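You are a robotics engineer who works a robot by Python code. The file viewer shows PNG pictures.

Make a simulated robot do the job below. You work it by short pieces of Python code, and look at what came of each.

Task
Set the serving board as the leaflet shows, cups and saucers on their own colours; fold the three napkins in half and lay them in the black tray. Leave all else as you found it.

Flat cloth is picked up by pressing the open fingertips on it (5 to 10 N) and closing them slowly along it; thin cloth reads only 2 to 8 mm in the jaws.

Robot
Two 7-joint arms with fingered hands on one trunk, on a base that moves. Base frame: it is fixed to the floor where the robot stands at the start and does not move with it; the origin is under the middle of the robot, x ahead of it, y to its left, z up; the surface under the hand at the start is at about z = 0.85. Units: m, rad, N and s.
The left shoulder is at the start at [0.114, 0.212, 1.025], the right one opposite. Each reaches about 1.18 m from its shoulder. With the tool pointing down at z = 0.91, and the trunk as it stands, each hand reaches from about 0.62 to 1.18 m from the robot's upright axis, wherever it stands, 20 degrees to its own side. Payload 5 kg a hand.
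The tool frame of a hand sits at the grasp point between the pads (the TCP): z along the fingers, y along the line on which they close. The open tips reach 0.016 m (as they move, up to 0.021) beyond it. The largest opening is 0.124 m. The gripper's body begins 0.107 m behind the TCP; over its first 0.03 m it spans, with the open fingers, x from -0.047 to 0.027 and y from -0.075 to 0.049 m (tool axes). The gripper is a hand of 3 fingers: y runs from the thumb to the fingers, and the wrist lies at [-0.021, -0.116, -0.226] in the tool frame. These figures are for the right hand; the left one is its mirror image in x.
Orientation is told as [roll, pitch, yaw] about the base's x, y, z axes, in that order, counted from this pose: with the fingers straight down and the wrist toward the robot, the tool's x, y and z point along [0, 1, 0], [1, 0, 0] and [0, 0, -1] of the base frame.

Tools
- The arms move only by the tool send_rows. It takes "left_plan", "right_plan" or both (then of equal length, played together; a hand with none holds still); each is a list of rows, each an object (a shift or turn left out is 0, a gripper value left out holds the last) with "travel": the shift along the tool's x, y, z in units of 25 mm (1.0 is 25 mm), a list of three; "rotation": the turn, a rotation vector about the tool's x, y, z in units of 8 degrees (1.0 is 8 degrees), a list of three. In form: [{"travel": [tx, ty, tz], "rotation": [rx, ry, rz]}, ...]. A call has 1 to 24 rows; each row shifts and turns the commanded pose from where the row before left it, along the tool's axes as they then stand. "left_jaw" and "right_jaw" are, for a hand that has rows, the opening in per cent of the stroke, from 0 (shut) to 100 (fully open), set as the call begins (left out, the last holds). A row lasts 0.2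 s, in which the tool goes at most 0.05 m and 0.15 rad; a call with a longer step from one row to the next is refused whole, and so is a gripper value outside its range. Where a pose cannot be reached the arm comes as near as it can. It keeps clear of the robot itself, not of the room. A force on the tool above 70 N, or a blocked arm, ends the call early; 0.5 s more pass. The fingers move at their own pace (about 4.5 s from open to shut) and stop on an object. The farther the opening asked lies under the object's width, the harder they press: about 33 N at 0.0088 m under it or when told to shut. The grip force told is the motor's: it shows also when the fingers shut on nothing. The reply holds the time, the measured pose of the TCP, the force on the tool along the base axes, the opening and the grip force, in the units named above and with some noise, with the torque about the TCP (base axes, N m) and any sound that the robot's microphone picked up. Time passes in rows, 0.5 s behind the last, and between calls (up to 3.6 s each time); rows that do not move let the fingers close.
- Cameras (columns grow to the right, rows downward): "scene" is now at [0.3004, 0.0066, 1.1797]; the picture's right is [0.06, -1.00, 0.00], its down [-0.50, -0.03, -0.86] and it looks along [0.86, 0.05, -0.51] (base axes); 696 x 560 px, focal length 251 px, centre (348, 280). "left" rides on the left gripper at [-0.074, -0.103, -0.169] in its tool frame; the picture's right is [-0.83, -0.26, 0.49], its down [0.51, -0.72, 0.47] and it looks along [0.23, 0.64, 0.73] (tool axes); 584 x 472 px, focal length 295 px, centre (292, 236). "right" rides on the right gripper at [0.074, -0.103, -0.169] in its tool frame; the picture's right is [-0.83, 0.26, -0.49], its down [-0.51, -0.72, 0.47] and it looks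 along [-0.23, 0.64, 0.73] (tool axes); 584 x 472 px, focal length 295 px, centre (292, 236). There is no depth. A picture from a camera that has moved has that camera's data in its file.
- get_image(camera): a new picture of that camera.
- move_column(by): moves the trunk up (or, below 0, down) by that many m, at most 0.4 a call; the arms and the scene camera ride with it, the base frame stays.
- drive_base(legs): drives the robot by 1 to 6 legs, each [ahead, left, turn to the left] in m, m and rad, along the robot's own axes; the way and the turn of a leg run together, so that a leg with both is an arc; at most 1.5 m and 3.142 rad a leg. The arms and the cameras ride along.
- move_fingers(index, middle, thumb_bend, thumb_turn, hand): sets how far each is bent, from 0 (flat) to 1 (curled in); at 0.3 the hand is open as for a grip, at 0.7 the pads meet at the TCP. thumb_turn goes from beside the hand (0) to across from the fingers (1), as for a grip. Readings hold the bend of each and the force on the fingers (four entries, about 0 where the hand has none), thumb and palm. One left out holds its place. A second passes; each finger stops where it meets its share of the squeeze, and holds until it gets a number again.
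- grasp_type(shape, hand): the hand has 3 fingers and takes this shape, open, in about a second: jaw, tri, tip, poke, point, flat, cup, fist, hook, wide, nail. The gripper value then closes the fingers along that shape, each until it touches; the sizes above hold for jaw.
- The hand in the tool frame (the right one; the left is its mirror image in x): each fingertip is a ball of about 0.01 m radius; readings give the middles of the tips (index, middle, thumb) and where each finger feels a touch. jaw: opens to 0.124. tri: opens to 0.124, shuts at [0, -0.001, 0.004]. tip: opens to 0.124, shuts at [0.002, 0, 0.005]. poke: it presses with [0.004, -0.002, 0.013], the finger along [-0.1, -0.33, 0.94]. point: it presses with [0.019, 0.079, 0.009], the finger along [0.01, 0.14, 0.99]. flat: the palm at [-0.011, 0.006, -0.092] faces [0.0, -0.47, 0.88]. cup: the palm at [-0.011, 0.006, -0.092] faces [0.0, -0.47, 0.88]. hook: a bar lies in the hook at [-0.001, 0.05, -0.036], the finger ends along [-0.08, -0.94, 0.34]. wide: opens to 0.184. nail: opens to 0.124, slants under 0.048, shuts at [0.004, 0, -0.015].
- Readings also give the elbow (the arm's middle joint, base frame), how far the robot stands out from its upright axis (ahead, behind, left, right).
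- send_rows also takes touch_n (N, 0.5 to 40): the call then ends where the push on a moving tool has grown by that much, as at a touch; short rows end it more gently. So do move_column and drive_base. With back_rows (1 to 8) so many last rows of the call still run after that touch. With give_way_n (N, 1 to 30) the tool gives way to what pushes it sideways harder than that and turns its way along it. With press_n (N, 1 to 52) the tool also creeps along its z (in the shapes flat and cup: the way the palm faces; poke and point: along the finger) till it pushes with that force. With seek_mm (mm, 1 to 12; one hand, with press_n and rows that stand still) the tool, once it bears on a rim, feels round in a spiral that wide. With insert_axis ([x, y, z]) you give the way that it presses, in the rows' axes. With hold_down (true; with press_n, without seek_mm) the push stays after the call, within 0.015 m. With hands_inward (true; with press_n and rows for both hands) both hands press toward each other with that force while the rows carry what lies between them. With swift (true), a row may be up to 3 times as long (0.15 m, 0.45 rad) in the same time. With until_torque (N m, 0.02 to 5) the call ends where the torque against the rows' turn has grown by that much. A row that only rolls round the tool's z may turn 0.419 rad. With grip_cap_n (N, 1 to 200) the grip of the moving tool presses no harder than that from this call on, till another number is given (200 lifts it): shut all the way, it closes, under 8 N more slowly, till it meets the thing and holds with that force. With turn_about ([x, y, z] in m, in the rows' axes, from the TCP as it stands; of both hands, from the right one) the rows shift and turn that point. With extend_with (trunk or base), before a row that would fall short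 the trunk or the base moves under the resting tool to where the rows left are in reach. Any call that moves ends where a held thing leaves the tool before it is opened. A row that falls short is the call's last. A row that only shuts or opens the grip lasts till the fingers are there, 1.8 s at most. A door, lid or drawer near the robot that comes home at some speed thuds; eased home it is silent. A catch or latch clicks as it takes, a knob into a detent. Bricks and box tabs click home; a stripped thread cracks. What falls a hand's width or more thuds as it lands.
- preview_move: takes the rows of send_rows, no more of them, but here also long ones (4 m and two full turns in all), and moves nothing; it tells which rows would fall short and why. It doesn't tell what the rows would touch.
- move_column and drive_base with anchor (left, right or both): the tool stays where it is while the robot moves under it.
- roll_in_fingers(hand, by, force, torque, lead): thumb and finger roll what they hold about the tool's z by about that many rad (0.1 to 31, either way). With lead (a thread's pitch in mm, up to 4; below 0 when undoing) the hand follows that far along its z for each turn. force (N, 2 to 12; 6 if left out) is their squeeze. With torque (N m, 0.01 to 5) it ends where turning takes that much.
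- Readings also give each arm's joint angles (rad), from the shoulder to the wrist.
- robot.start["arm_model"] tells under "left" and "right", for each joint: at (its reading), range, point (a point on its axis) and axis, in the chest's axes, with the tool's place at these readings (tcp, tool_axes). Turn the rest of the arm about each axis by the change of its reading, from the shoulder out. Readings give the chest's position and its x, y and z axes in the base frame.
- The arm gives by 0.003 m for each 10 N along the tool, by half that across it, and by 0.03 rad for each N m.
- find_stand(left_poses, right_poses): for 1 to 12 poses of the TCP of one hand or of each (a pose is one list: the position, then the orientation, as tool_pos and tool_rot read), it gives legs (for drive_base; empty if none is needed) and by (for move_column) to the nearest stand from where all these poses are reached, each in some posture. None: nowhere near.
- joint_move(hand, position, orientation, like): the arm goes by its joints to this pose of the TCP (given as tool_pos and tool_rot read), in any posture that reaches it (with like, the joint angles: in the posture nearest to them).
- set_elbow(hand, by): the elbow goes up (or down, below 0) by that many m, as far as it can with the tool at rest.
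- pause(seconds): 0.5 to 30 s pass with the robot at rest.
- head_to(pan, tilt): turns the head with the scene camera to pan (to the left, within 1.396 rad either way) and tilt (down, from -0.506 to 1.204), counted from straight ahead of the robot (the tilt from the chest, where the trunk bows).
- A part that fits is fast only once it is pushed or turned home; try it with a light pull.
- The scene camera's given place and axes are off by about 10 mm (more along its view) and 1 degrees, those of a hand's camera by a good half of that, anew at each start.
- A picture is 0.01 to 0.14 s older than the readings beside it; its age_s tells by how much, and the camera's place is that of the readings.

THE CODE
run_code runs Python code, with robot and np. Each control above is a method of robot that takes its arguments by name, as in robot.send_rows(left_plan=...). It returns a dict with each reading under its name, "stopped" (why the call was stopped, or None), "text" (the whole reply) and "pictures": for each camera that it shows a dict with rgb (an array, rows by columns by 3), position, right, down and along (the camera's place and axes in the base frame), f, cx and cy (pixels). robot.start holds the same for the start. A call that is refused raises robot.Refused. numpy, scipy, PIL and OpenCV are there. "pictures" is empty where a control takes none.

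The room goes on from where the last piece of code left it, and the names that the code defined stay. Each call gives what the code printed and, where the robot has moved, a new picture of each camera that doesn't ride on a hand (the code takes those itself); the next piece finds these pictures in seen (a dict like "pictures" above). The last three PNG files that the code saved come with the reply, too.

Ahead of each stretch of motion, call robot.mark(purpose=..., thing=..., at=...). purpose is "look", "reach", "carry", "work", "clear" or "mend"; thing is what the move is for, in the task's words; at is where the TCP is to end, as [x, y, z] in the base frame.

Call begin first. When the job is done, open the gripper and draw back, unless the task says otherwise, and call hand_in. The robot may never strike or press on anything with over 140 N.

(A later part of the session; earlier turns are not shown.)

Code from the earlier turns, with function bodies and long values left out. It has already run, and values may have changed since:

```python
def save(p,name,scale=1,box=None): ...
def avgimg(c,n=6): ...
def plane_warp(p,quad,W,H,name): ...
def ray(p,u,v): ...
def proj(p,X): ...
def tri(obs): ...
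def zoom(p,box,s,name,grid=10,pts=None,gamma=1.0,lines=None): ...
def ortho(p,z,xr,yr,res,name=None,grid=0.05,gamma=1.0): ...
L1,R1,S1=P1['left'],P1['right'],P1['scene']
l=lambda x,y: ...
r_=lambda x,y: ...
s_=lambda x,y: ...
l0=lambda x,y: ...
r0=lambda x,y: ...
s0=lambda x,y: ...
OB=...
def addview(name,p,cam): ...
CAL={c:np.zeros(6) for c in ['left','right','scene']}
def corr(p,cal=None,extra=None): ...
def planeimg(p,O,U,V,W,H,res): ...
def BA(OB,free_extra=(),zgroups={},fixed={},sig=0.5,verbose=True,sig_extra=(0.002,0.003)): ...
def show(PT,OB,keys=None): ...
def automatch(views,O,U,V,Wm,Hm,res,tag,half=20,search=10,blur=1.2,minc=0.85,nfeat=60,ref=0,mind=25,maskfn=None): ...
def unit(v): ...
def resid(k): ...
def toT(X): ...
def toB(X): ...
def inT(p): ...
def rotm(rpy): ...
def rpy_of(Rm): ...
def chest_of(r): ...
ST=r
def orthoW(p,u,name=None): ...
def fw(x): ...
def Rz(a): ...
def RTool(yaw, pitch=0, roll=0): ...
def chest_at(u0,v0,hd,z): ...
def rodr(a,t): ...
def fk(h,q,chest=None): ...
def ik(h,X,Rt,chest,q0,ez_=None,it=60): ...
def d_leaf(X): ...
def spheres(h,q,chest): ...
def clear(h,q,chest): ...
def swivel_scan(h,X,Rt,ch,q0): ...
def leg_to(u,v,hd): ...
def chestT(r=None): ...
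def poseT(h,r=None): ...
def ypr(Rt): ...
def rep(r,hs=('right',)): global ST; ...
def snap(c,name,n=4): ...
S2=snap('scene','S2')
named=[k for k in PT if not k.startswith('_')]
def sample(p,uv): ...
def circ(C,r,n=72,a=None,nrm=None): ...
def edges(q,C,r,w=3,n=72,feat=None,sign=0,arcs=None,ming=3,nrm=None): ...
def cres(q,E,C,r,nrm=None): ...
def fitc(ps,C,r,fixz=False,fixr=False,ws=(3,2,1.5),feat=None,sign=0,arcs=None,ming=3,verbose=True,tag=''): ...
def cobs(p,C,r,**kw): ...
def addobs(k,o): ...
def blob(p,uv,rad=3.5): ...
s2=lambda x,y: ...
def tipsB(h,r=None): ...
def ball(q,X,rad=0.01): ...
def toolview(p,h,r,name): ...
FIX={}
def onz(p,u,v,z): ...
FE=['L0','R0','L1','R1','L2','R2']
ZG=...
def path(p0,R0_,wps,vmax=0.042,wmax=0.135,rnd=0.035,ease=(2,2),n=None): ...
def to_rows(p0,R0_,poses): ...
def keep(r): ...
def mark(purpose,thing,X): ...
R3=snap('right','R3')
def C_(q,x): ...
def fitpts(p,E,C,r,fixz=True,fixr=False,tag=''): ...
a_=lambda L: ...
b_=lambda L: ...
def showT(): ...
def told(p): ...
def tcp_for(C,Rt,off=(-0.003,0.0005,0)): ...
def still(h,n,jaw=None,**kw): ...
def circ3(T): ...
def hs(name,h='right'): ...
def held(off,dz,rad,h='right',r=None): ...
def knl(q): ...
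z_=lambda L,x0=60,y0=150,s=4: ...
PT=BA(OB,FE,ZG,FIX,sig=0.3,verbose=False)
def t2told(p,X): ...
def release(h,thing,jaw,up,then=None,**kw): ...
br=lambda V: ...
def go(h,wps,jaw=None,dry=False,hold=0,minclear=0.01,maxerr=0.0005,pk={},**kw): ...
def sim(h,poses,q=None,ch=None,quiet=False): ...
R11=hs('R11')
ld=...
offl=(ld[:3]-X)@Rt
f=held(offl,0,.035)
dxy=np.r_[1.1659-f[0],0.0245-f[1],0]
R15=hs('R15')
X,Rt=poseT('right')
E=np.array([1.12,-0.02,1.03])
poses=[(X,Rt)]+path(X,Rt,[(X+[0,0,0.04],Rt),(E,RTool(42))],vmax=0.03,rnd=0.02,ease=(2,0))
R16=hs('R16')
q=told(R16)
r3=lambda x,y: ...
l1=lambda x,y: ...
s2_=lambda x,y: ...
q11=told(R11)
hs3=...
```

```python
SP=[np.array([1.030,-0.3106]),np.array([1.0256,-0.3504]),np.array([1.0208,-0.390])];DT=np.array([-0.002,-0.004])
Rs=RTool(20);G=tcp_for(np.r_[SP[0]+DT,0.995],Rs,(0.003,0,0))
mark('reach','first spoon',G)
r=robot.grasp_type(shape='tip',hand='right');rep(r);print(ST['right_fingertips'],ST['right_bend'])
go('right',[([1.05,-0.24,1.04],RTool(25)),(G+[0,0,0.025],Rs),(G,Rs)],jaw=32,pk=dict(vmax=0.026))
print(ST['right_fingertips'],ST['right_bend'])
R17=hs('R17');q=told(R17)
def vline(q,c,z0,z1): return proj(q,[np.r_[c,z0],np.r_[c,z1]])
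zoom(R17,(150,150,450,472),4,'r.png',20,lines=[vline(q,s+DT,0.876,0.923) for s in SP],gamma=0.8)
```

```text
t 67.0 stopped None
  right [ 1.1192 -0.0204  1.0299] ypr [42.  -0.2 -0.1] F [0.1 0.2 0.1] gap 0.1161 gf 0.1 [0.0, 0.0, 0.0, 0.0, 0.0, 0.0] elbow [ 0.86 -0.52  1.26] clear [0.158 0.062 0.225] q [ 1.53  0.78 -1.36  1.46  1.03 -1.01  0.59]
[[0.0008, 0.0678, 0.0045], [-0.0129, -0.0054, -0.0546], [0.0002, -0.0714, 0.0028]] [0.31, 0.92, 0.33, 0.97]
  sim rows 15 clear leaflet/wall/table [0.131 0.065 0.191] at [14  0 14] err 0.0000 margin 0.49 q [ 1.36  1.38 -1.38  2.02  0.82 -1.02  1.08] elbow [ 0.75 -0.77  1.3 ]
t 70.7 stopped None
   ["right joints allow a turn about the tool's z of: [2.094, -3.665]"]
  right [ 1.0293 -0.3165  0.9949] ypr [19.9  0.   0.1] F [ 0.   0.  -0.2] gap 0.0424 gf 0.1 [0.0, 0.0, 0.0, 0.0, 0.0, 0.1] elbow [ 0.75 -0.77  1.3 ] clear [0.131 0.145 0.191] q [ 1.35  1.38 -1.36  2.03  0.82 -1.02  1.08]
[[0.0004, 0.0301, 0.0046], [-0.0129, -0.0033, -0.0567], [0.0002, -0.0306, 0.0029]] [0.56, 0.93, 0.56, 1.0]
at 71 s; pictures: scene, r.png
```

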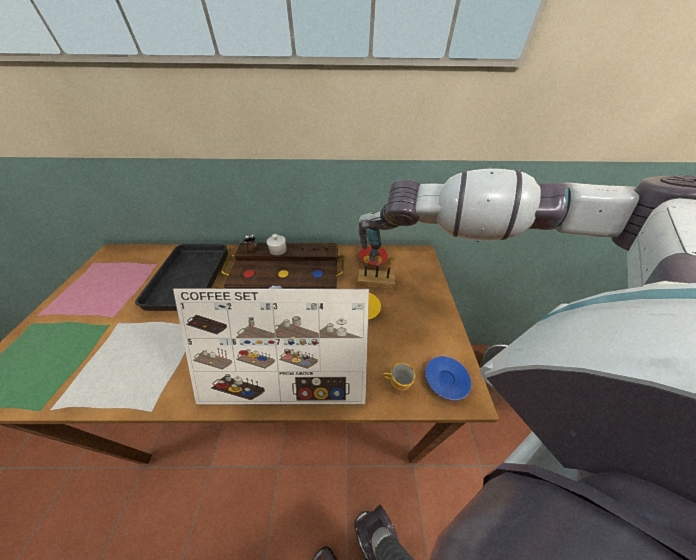

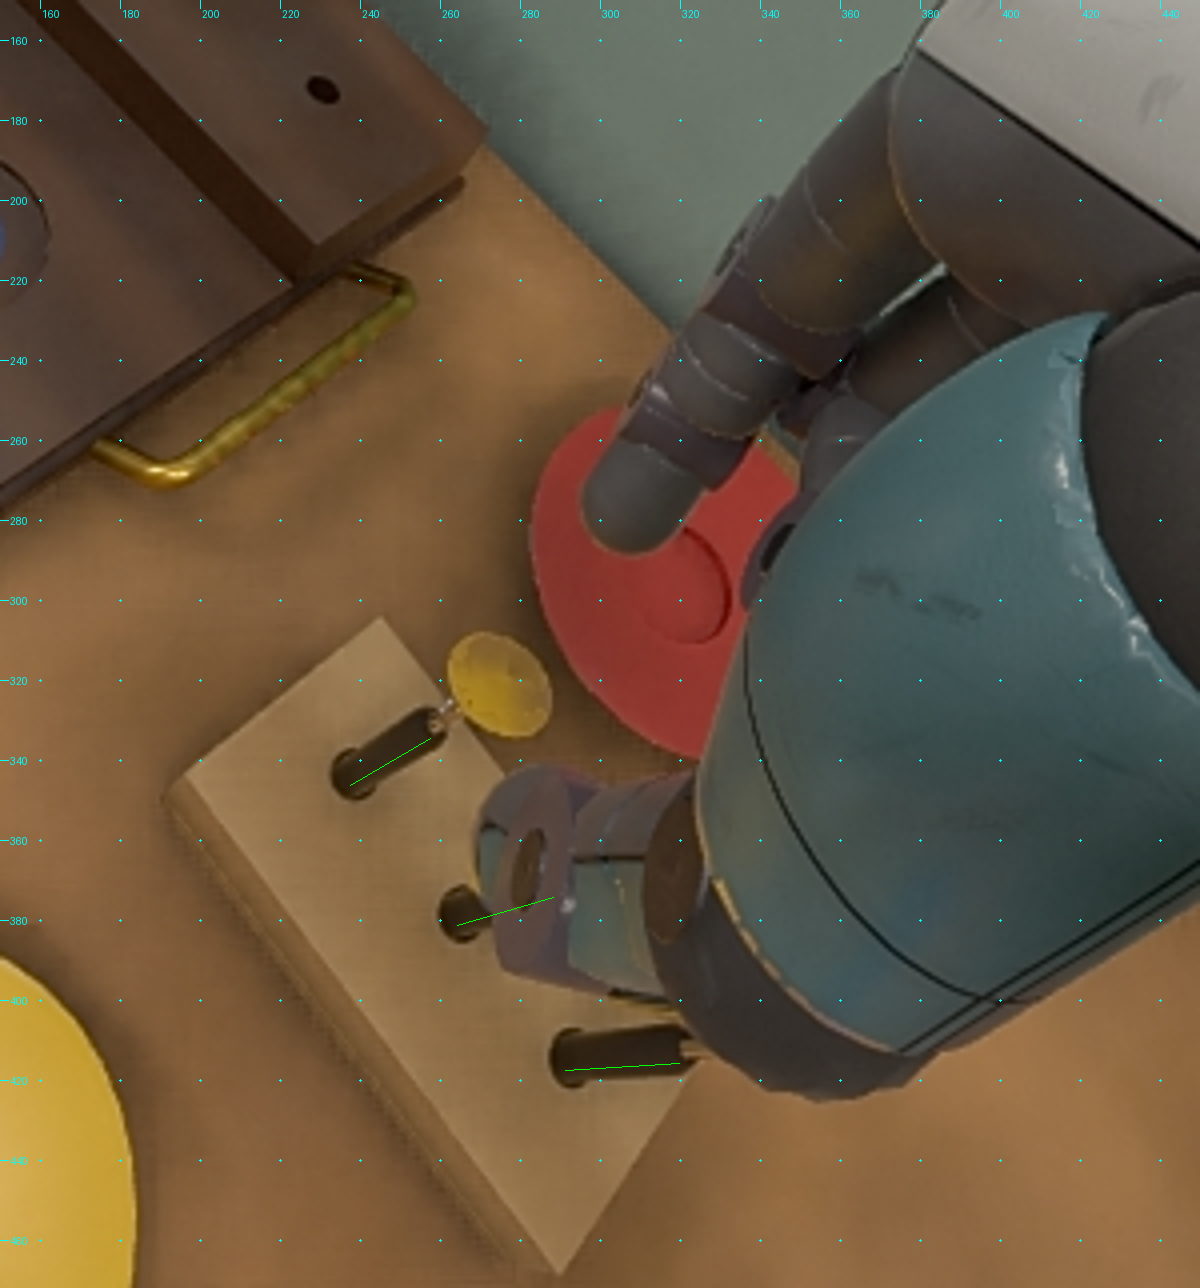

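```python
z17=lambda x,y:(150+x/4,150+y/4)
hh=[]
for i,(pts) in enumerate([[(353,749),(331,772),(338,792),(357,800),(373,792)],[(461,885),(440,912),(447,933),(463,942),(478,934)],[(570,1028),(549,1056),(556,1079),(571,1088),(586,1082)]]):
    x=fitpts(q,[z17(*p) for p in pts],np.r_[SP[i],0.877],.006,tag='hole');hh.append(x);addobs('spoon%d'%(i+1),(R17,*proj(q,x[:3])))
addobs('spoon3',(R11,*proj(q11,hs3[:3])))
x=fitc([q],toT(PT['h3'])+[0,-.002,0],.0055,fixz=True,feat=br,sign=1,ws=(3,2,1.5),tag='h3');addobs('h3',(R17,*proj(q,x[:3])))
x=fitc([q],toT(PT['h2'])+[0,-.002,0],.0055,fixz=True,feat=br,sign=1,ws=(3,2,1.5),tag='h2');addobs('h2',(R17,*proj(q,x[:3])))
x=fitc([q],toT(PT['yel'])+[0,-.002,0],.018,fixz=True,ws=(4,2,1.5),tag='yel');addobs('yel',(R17,*proj(q,x[:3])))
x=fitc([q],toT(PT['blu'])+[0,-.002,0],.018,fixz=True,ws=(4,2,1.5),tag='blu');addobs('blu',(R17,*proj(q,x[:3])))
x=fitc([q],toT(PT['ysauc'])+[0,-.002,0],.058,fixz=True,ws=(5,2,1.5),tag='ys');addobs('ysauc',(R17,*proj(q,x[:3])))
FE.append('R17');OB['spoon3']=[o for o in OB['spoon3'] if o[0]['name']!='R11']
PT=BA(OB,FE,ZG,FIX,sig=0.3,verbose=False);print(CAL['right'],R17['extra'])
q=told(R17)
for k in ['spoon1','spoon2','spoon3','h1','h2','h3','ysauc','redsauc']: print(k,toT(PT[k]),t2told(R17,toT(PT[k])),round(resid(k),2))
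print(onz(q,*z17(438,721),0.925),onz(q,*z17(688,1048),0.925))
```

```text
hole [ 1.0302 -0.3136  0.877   0.0058] [ 0.1 -0.1  0.1  0.1 -0.1]
hole [ 1.0262 -0.3536  0.877   0.0059] [-0.1  0.1  0.1 -0.2  0.1]
hole [ 1.0215 -0.3935  0.877   0.0059] [ 0.  -0.1  0.   0.  -0. ]
h3 circle [ 1.1671 -0.1647  0.8849  0.0054] n [72] med res [0.07]
h2 circle [ 1.1666 -0.1169  0.8847  0.0052] n [72] med res [0.08]
yel circle [ 1.053  -0.0108  0.8589  0.0179] n [72] med res [0.11]
blu circle [ 1.0541 -0.1376  0.8589  0.0179] n [72] med res [0.09]
ys circle [ 0.9012 -0.3008  0.8682  0.0581] n [32] med res [0.12]
[-0.0002 -0.0035  0.0169  0.0107 -0.0117  0.0029] [ 0.0001  0.0012 -0.0001  0.0047  0.0012 -0.003 ]
spoon1 [ 1.0301 -0.3112  0.8775] [ 1.0299 -0.3134  0.8779] 0.61
spoon2 [ 1.0257 -0.351   0.8776] [ 1.0257 -0.3532  0.8781] 0.58
spoon3 [ 1.0209 -0.3907  0.8775] [ 1.021  -0.3929  0.8782] 0.6
h1 [ 1.168  -0.0669  0.8849] [ 1.1671 -0.0687  0.8841] 0.21
h2 [ 1.168  -0.1147  0.8847] [ 1.1673 -0.1165  0.8841] 0.23
h3 [ 1.1681 -0.1629  0.8849] [ 1.1675 -0.1647  0.8845] 0.31
ysauc [ 0.9015 -0.298   0.8682] [ 0.9013 -0.3007  0.8684] 0.22
redsauc [ 1.1555 -0.3504  0.8683] [ 1.1555 -0.3523  0.8688] 0.17
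[ 1.0308 -0.3132  0.925 ] [ 1.0214 -0.3931  0.925 ]
at 71 s; pictures: none, as the robot has not moved
```

```python
SPt=[np.array([1.0300,-0.3134]),np.array([1.0258,-0.3533]),np.array([1.0212,-0.3931])];PIN=np.array([0.0008,0,0.004])
Rs=RTool(15,0,15);G=tcp_for(np.r_[SPt[2],0.916],Rs,PIN)
mark('reach','first spoon',G)
go('right',[(G+[0,0,0.083],Rs),(G,Rs)],jaw=22,pk=dict(vmax=0.018,rnd=0.012))
R18=hs('R18');q=told(R18)
zoom(R18,(220,220,380,400),6,'a.png',10,lines=[vline(q,SPt[2],0.877,0.925)],gamma=0.7)
```

```text
sim rows 11 clear leaflet/wall/table [0.135 0.145 0.113] at [ 0  0 10] err 0.0000 margin 0.48 q [ 1.21  1.54 -1.46  1.95  0.83 -0.55  1.22] elbow [ 0.69 -0.82  1.33]
t 73.2 stopped None
   ["right joints allow a turn about the tool's z of: [2.269, -0.175]"]
  right [ 1.0215 -0.3952  0.9194] ypr [15.1  0.3 14.8] F [ 0.3 -0.1  0.3] gap 0.0263 gf 0.0 [0.1, 0.0, 0.1, 0.0, 0.0, 0.0] elbow [ 0.69 -0.82  1.32] clear [0.163 0.147 0.113] q [ 1.17  1.54 -1.41  1.95  0.84 -0.56  1.21]
at 73 s; pictures: scene, a.png
```

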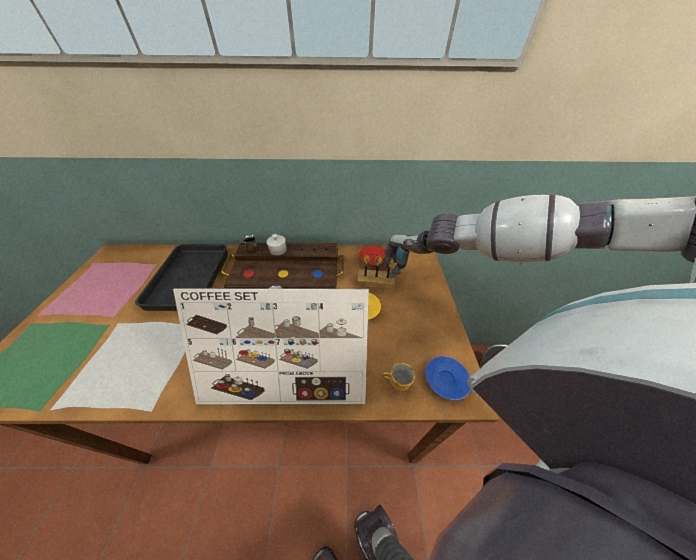

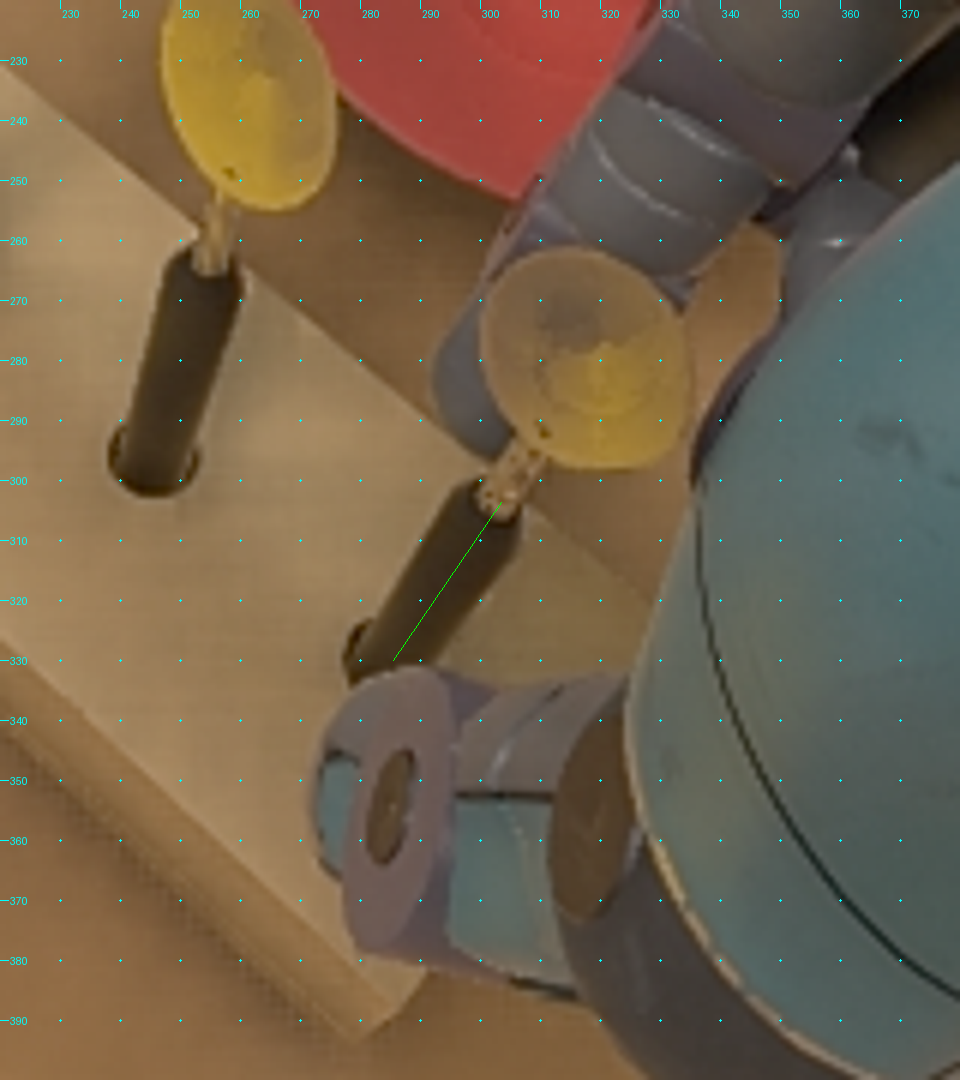

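```python
r=still('right',5,jaw=0,grip_cap_n=9)
print(ST.get('right_touch'))
R19=hs('R19');q=told(R19)
zoom(R19,(220,220,380,400),6,'a.png',10,lines=[vline(q,SPt[2],0.877,0.925)],gamma=0.7)
```

```text
t 75.4 stopped None
   ["right joints allow a turn about the tool's z of: [2.269, -0.175]"]
  right [ 1.0214 -0.3955  0.9197] ypr [15.1  0.2 14.7] F [ 0.2 -0.   0.3] gap 0.0063 gf 9.3 [7.5, 0.0, 0.0, 0.0, 7.5, 0.1] elbow [ 0.69 -0.82  1.32] clear [0.163 0.147 0.113] q [ 1.17  1.54 -1.41  1.95  0.84 -0.56  1.21]
  tips [[0.003, 0.0133, 0.0049], [-0.013, -0.0039, -0.0693], [-0.0001, -0.0106, 0.0026]]
[[0.0023, 0.0072, 0.0046], None, [0.0009, -0.0027, 0.0046]]
at 75 s; pictures: scene, a.png
```

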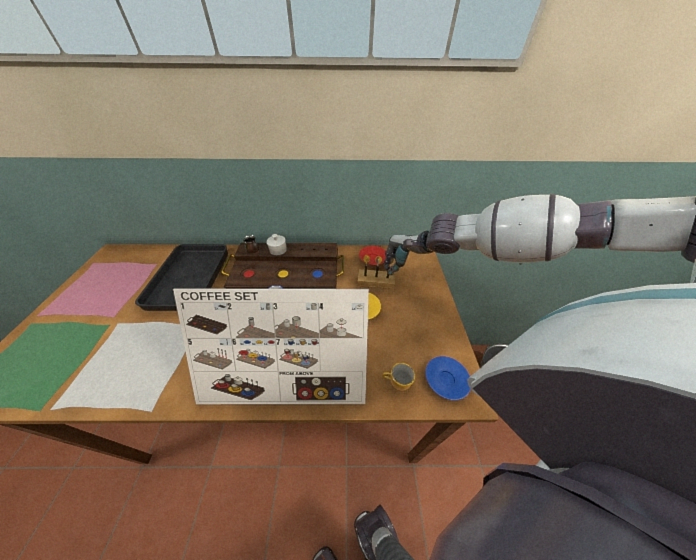

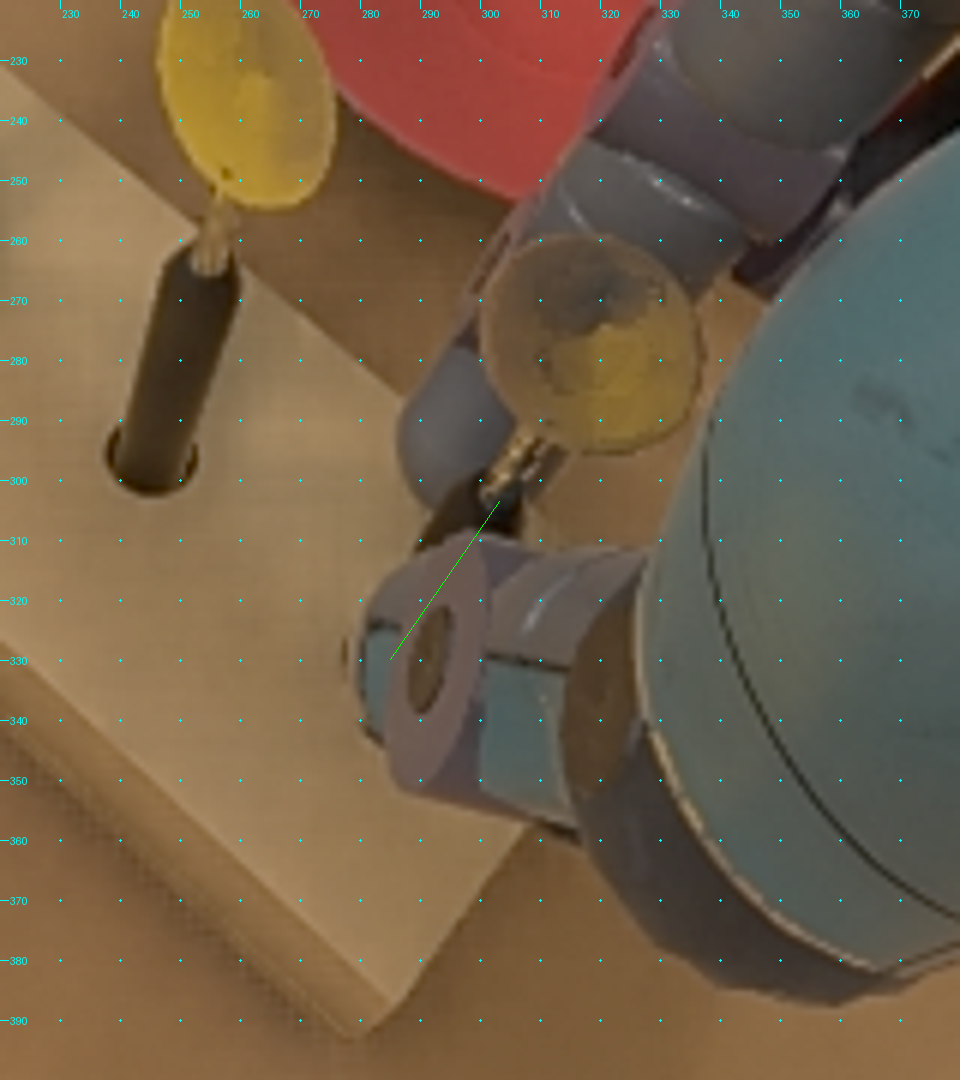

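```python
X,Rt=poseT('right');offs=(np.r_[SPt[2],0.854]-X)@Rt;print(offs)
Rq=RTool(22,0,15);Gp=tcp_for([1.168,-0.069-0.02,0.9],Rq,offs)
mark('carry','first spoon',Gp)
go('right',[(X+[0,0,0.065],Rt),([1.09,-0.37,1.0],RTool(18,0,15)),(Gp+[-0.01,-0.05,0.025],Rq),(Gp,Rq)],pk=dict(vmax=0.03,rnd=0.025,ease=(3,2)))
print(ST.get('right_touch'))
R20=hs('R20');q=told(R20);S20=snap('scene','S20',8)
def spl(q,offs,r=None):
    X,Rt=poseT('right',r);b=X+Rt@offs;return proj(q,[b,b+[0,0,0.071]])
zoom(R20,(220,220,380,400),6,'a.png',10,lines=[spl(q,offs),C_(q,[1.168,-0.069,.883,.0055])],gamma=0.7)
zoom(R20,(0,0,584,472),2,'b.png',50,pts=proj(q,[toT(PT[k])+[0,-.003,-.002] for k in named]),gamma=0.7)
zoom(S20,(280,205,345,260),16,'c.png',10,lines=[spl(inT(S20),offs)+[0,0]],gamma=0.7)
```

```text
[-0.0144  0.0007  0.0641]
  sim rows 17 clear leaflet/wall/table [ 0.163 -0.001  0.121] at [ 0 16  0] err 0.0000 margin 0.53 q [ 1.4   0.89 -1.3   1.4   1.04 -0.83  0.89] elbow [ 0.84 -0.57  1.23]
t 79.3 stopped None
   ["right joints allow a turn about the tool's z of: [2.269, -1.745]"]
  right [ 1.1686 -0.0919  0.9675] ypr [22.  -0.1 15.2] F [ 0.5 -0.7  0.1] gap 0.006 gf 9.3 [7.5, 0.0, 0.1, 0.1, 7.4, 0.0] elbow [ 0.85 -0.57  1.24] clear [ 0.171 -0.001  0.161] q [ 1.44  0.89 -1.37  1.4   1.06 -0.81  0.91]
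[[0.0028, 0.0056, 0.0057], None, [0.0026, -0.0033, 0.0034]]
at 79 s; pictures: scene, a.png, b.png, c.png
```

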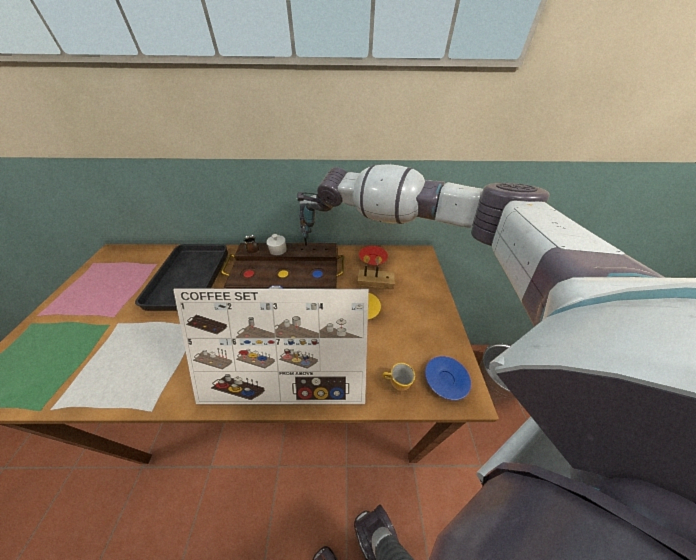

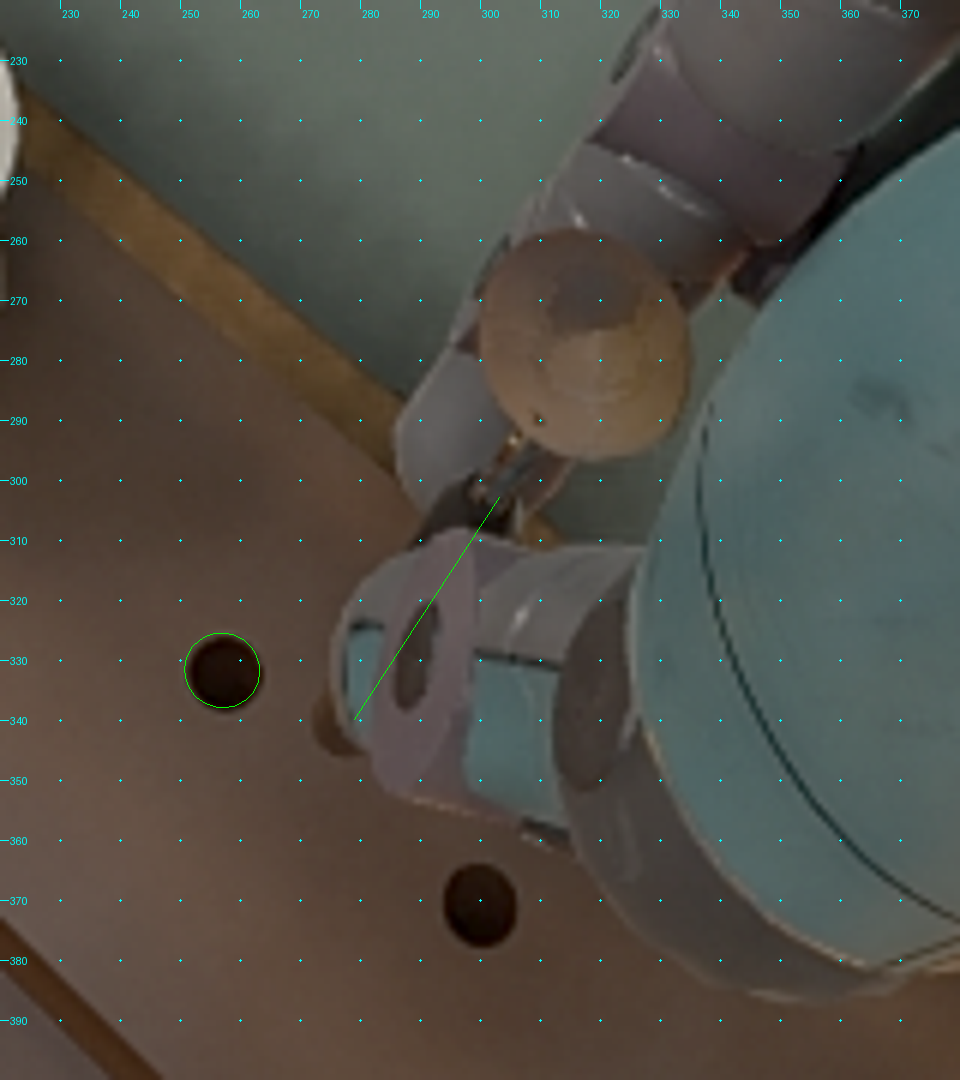

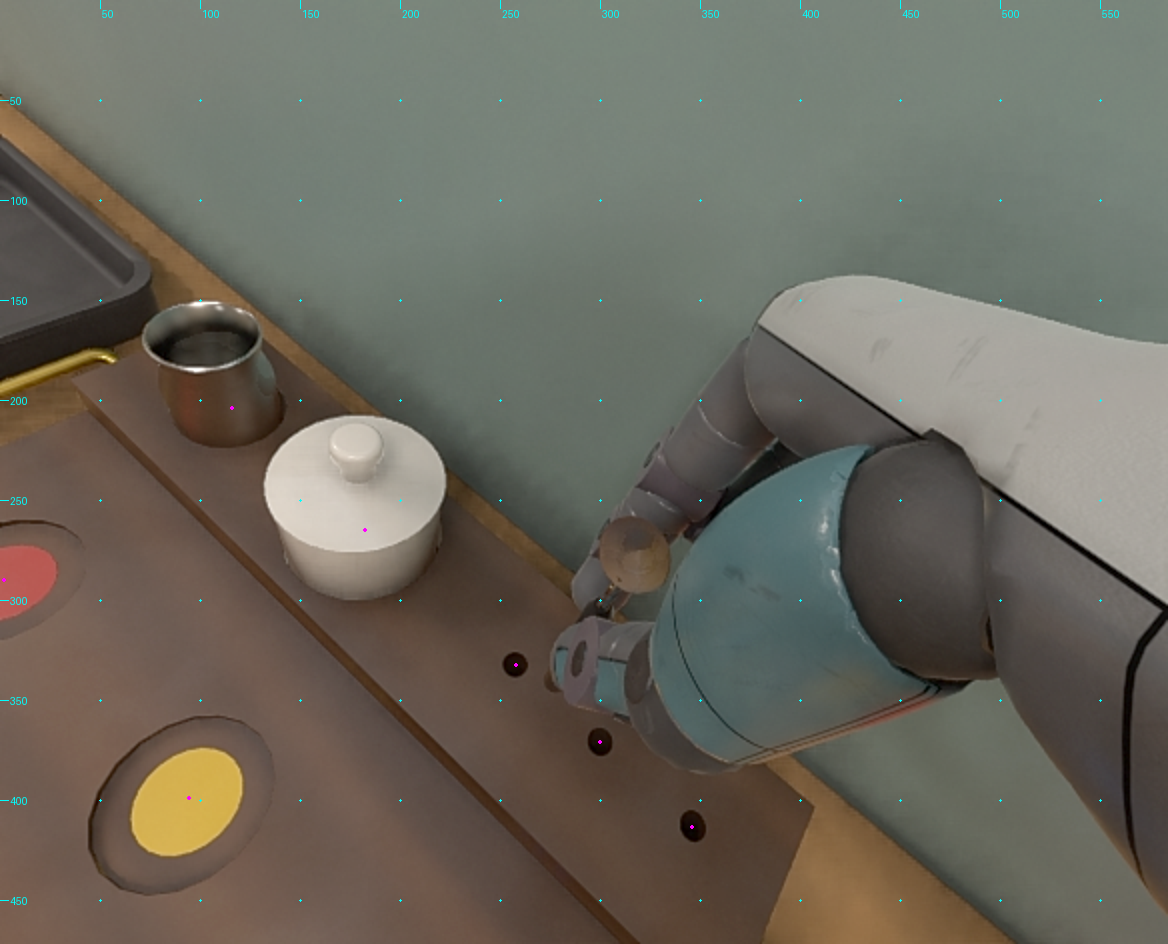

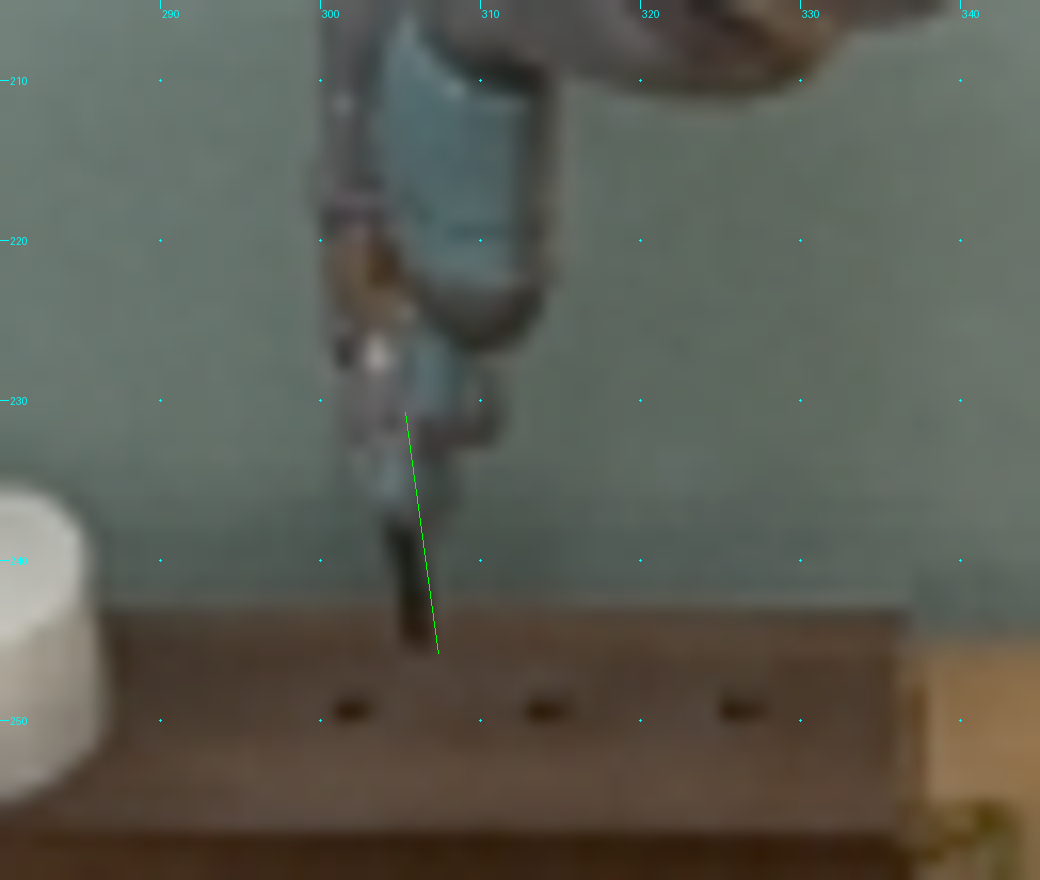

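```python
def locate(p,keys,guess=(0,-.003,-.002)):
    q=told(p)
    for k in keys:
        kw=dict(feat=br,sign=1) if k[0]=='h' else {}
        x=fitc([q],toT(PT[k])+guess,{'h':.0055}.get(k[0],.018),fixz=True,ws=(3,2,1.5),tag=k,**kw);addobs(k,(p,*proj(q,x[:3])))
    if p['name'] not in FE: FE.append(p['name'])
    PT.update(BA(OB,FE,ZG,FIX,sig=0.3,verbose=False));print(p['extra'])
    for k in keys: print(k,toT(PT[k]),t2told(p,toT(PT[k])),round(resid(k),2))
locate(R20,['h1','h2','h3','yel','red'])
q=told(R20);X,Rt=poseT('right');b0=X+Rt@offs;print('pred',b0)
for z in (-.003,0,.003): print(onz(q,277.8,339.8,b0[2]+z))
# head camera: column of the handle, row of its end
g=S20['rgb'].astype(float).sum(-1)
for row in range(238,248):
    seg=g[row,301:311];bg=np.median(np.r_[seg[:2],seg[-2:]]);w_=np.clip(bg-seg,0,None);print(row,round(w_.sum()),round((w_@(np.arange(301,311)+.5))/w_.sum(),2))
for k in['h1','h2','h3']: print(blob(S20,proj(corr(S20),PT[k]))[1:],proj(corr(S20),PT[k]))
print(tri([(inT(R20),277.8,339.8),(inT(S20),306.0,244.9)]),t2told(R20,tri([(inT(R20),277.8,339.8),(inT(S20),306.0,244.9)])[0]))
zoom(R20,(262,325,292,355),24,'a.png',5,gamma=0.6)
```

```text
h1 circle [ 1.1679 -0.0697  0.8829  0.0055] n [72] med res [0.12]
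h2 circle [ 1.1683 -0.1178  0.8827  0.0055] n [72] med res [0.08]
h3 circle [ 1.1685 -0.1659  0.8829  0.0056] n [72] med res [0.09]
yel circle [ 1.0547 -0.0104  0.8567  0.0179] n [72] med res [0.1]
red circle [1.0541 0.117  0.8568 0.0178] n [36] med res [0.11]
[-0.0003  0.002   0.0016  0.0033  0.0009 -0.0028]
h1 [ 1.168  -0.0671  0.8847] [ 1.1679 -0.0697  0.8831] 0.19
h2 [ 1.1681 -0.115   0.8845] [ 1.1681 -0.1177  0.883 ] 0.21
h3 [ 1.1682 -0.1631  0.8846] [ 1.1683 -0.1658  0.8833] 0.32
yel [ 1.055  -0.0072  0.8585] [ 1.0547 -0.0103  0.8567] 0.16
red [1.0548 0.1207 0.8585] [1.0541 0.1177 0.8562] 0.11
pred [ 1.1683 -0.0889  0.9018]
[ 1.1688 -0.0879  0.8988]
[ 1.1676 -0.088   0.9018]
[ 1.1664 -0.0882  0.9048]
238 242 305.45
239 218 305.36
240 203 305.59
241 194 305.67
242 210 305.81
243 145 305.99
244 130 305.94
245 64 305.39
246 10 302.8
247 3 302.83
(np.float64(302.02272727272725), np.float64(249.33333333333334)) [302.278 249.253]
(np.float64(314.25471698113205), np.float64(249.374213836478)) [314.3655 249.3488]
(np.float64(326.6089108910891), np.float64(249.17821782178217)) [326.4755 249.382 ]
(array([ 1.1655, -0.0853,  0.9087]), [[-0.5, -0.3], [0.1, -0.0]]) [ 1.1654 -0.0878  0.9071]
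at 79 s; pictures: a.png
```

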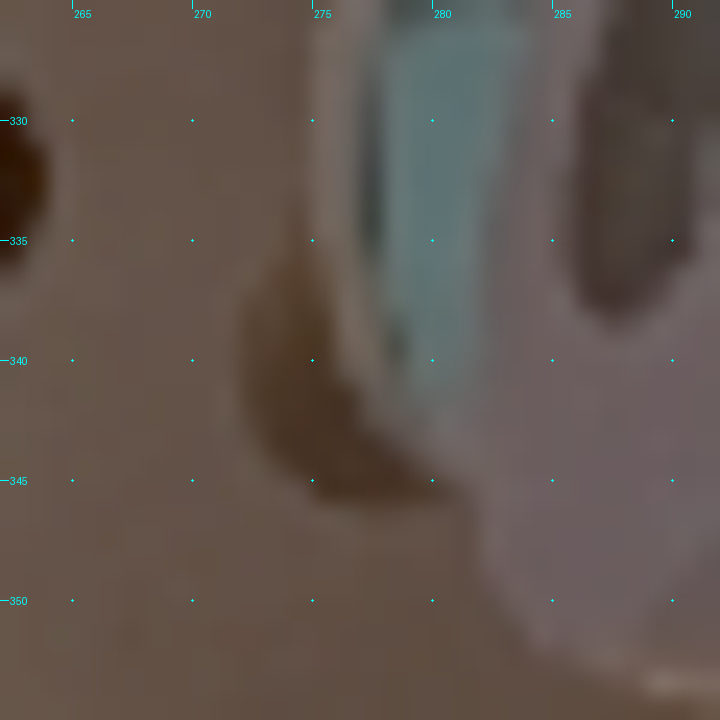

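```python
X,Rt=poseT('right');bend=np.array([1.1671,-0.088,0.9018]);offs=(bend-X)@Rt
dxy=np.array([1.1679-bend[0],-0.0697-bend[1],0])
mark('carry','first spoon',X+dxy+[0,0,-0.044])
r=go('right',[(X+dxy+[0,0,-0.007],Rt),(X+dxy+[0,0,-0.052],Rt)],pk=dict(vmax=0.0045,rnd=0.004,ease=(0,0)),touch_n=2.5)
print(held(offs,0,0),ST.get('right_touch'))
R21=hs('R21');q=told(R21)
zoom(R21,(220,220,380,400),6,'a.png',10,lines=[spl(q,offs),C_(q,[1.1679,-0.0697,.883,.0055])],gamma=0.7)
```

```text
sim rows 15 clear leaflet/wall/table [ 0.151 -0.002  0.109] at [14  6 14] err 0.0000 margin 1.12 q [ 1.39  0.83 -1.39  1.32  1.02 -0.74  0.92] elbow [ 0.85 -0.55  1.22]
t 83.0 stopped stopped in row 15 (right hand): the force on the tool changed by as much as was asked; the commanded pose now lies on the row's line, as far along as the tool got
   ["right joints allow a turn about the tool's z of: [2.094, -1.571]", "stopped in row 15 (right hand): the force on the tool changed by as much as was asked; the commanded pose now lies on the row's line, as far along as the tool got"]
  right [ 1.1694 -0.0735  0.919 ] ypr [22.  -0.2 15.2] F [ 0.1 -0.7  0.9] gap 0.0064 gf 8.5 [8.0, 0.1, 0.1, 0.1, 7.8, 0.1] elbow [ 0.85 -0.55  1.22] clear [ 0.152 -0.002  0.112] q [ 1.4   0.83 -1.39  1.33  1.02 -0.74  0.92]
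[ 1.1681 -0.0696  0.8533  0.    ] [[0.0027, 0.0056, 0.0053], None, [0.0015, -0.0029, 0.0037]]
at 83 s; pictures: scene, a.png
```

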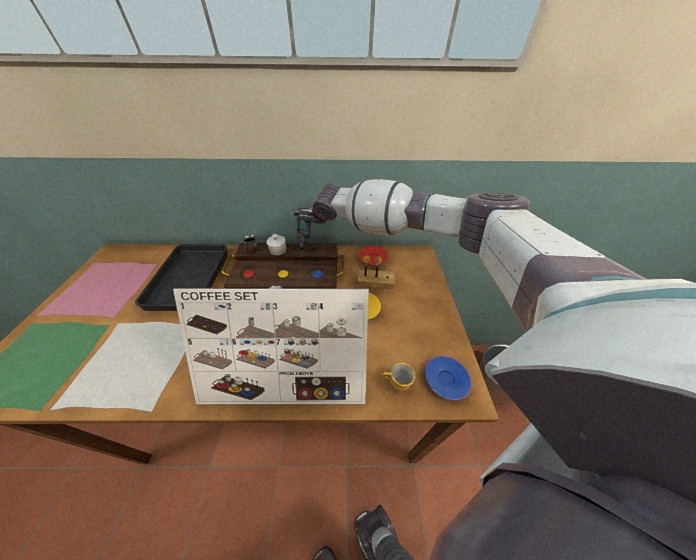

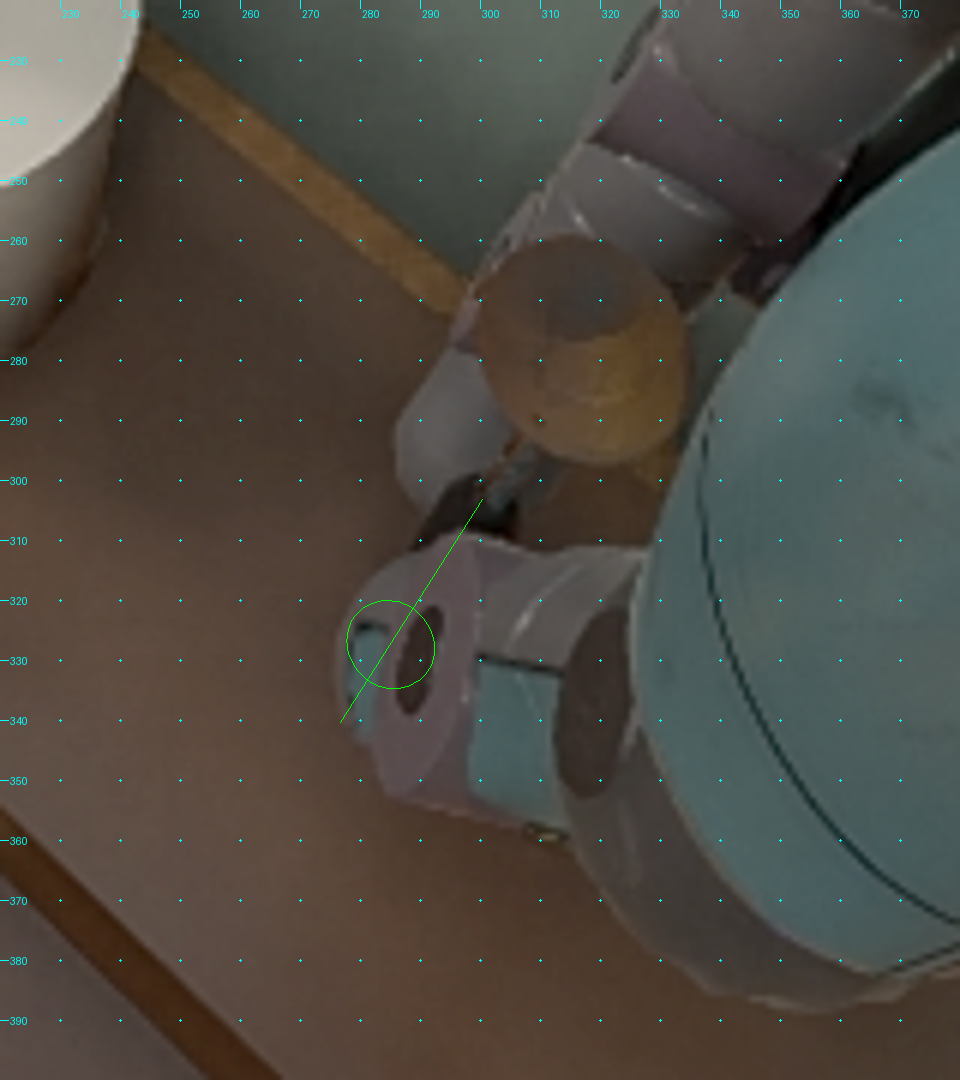

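```python
def spoon_release(name):
    X,Rt=poseT('right');E=X+[-0.008,-0.03,0.085];mark('clear',name,E)
    poses=[(X,Rt)]+path(X,Rt,[(E,Rt)],vmax=0.025,ease=(2,0))
    rep(robot.send_rows(right_plan=to_rows(X,Rt,poses),right_jaw=24.0))
def spoon_reach(i,name):
    G=tcp_for(np.r_[SPt[i],0.916],Rs,PIN);mark('reach',name,G)
    go('right',[(G+[0.03,0.03,0.105],Rs),(G+[0,0,0.085],Rs),(G,Rs)],jaw=22,pk=dict(vmax=0.028,rnd=0.018,ease=(1,3)))
spoon_release('first spoon')
spoon_reach(1,'second spoon')
R22=hs('R22');q=told(R22)
zoom(R22,(220,220,380,400),6,'a.png',10,lines=[vline(q,SPt[1],0.877,0.925)],gamma=0.7)
zoom(R22,(0,0,584,472),2,'b.png',50,gamma=0.7)
```

```text
t 86.3 stopped None
   ["right joints allow a turn about the tool's z of: [2.443, -1.92]"]
  right [ 1.1617 -0.1036  1.0057] ypr [21.9 -0.2 15.2] F [ 0.3 -0.6 -0.1] gap 0.0304 gf 0.0 [0.0, 0.0, 0.1, 0.1, 0.0, 0.0] elbow [ 0.84 -0.59  1.26] clear [0.185 0.006 0.2  ] q [ 1.47  0.94 -1.36  1.46  1.08 -0.86  0.91]
  sim rows 16 clear leaflet/wall/table [0.147 0.011 0.113] at [15  0 15] err 0.0000 margin 0.51 q [ 1.24  1.46 -1.46  1.94  0.8  -0.62  1.27] elbow [ 0.71 -0.8   1.31]
t 90.5 stopped None
   ["right joints allow a turn about the tool's z of: [2.269, -0.349]"]
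  right [ 1.0263 -0.355   0.9179] ypr [15.2  0.2 15. ] F [-0.2 -0.6  0. ] gap 0.0259 gf 0.1 [0.1, 0.0, 0.0, 0.1, 0.0, 0.0] elbow [ 0.71 -0.8   1.31] clear [0.148 0.142 0.112] q [ 1.16  1.46 -1.38  1.94  0.8  -0.62  1.25]
at 91 s; pictures: scene, a.png, b.png
```

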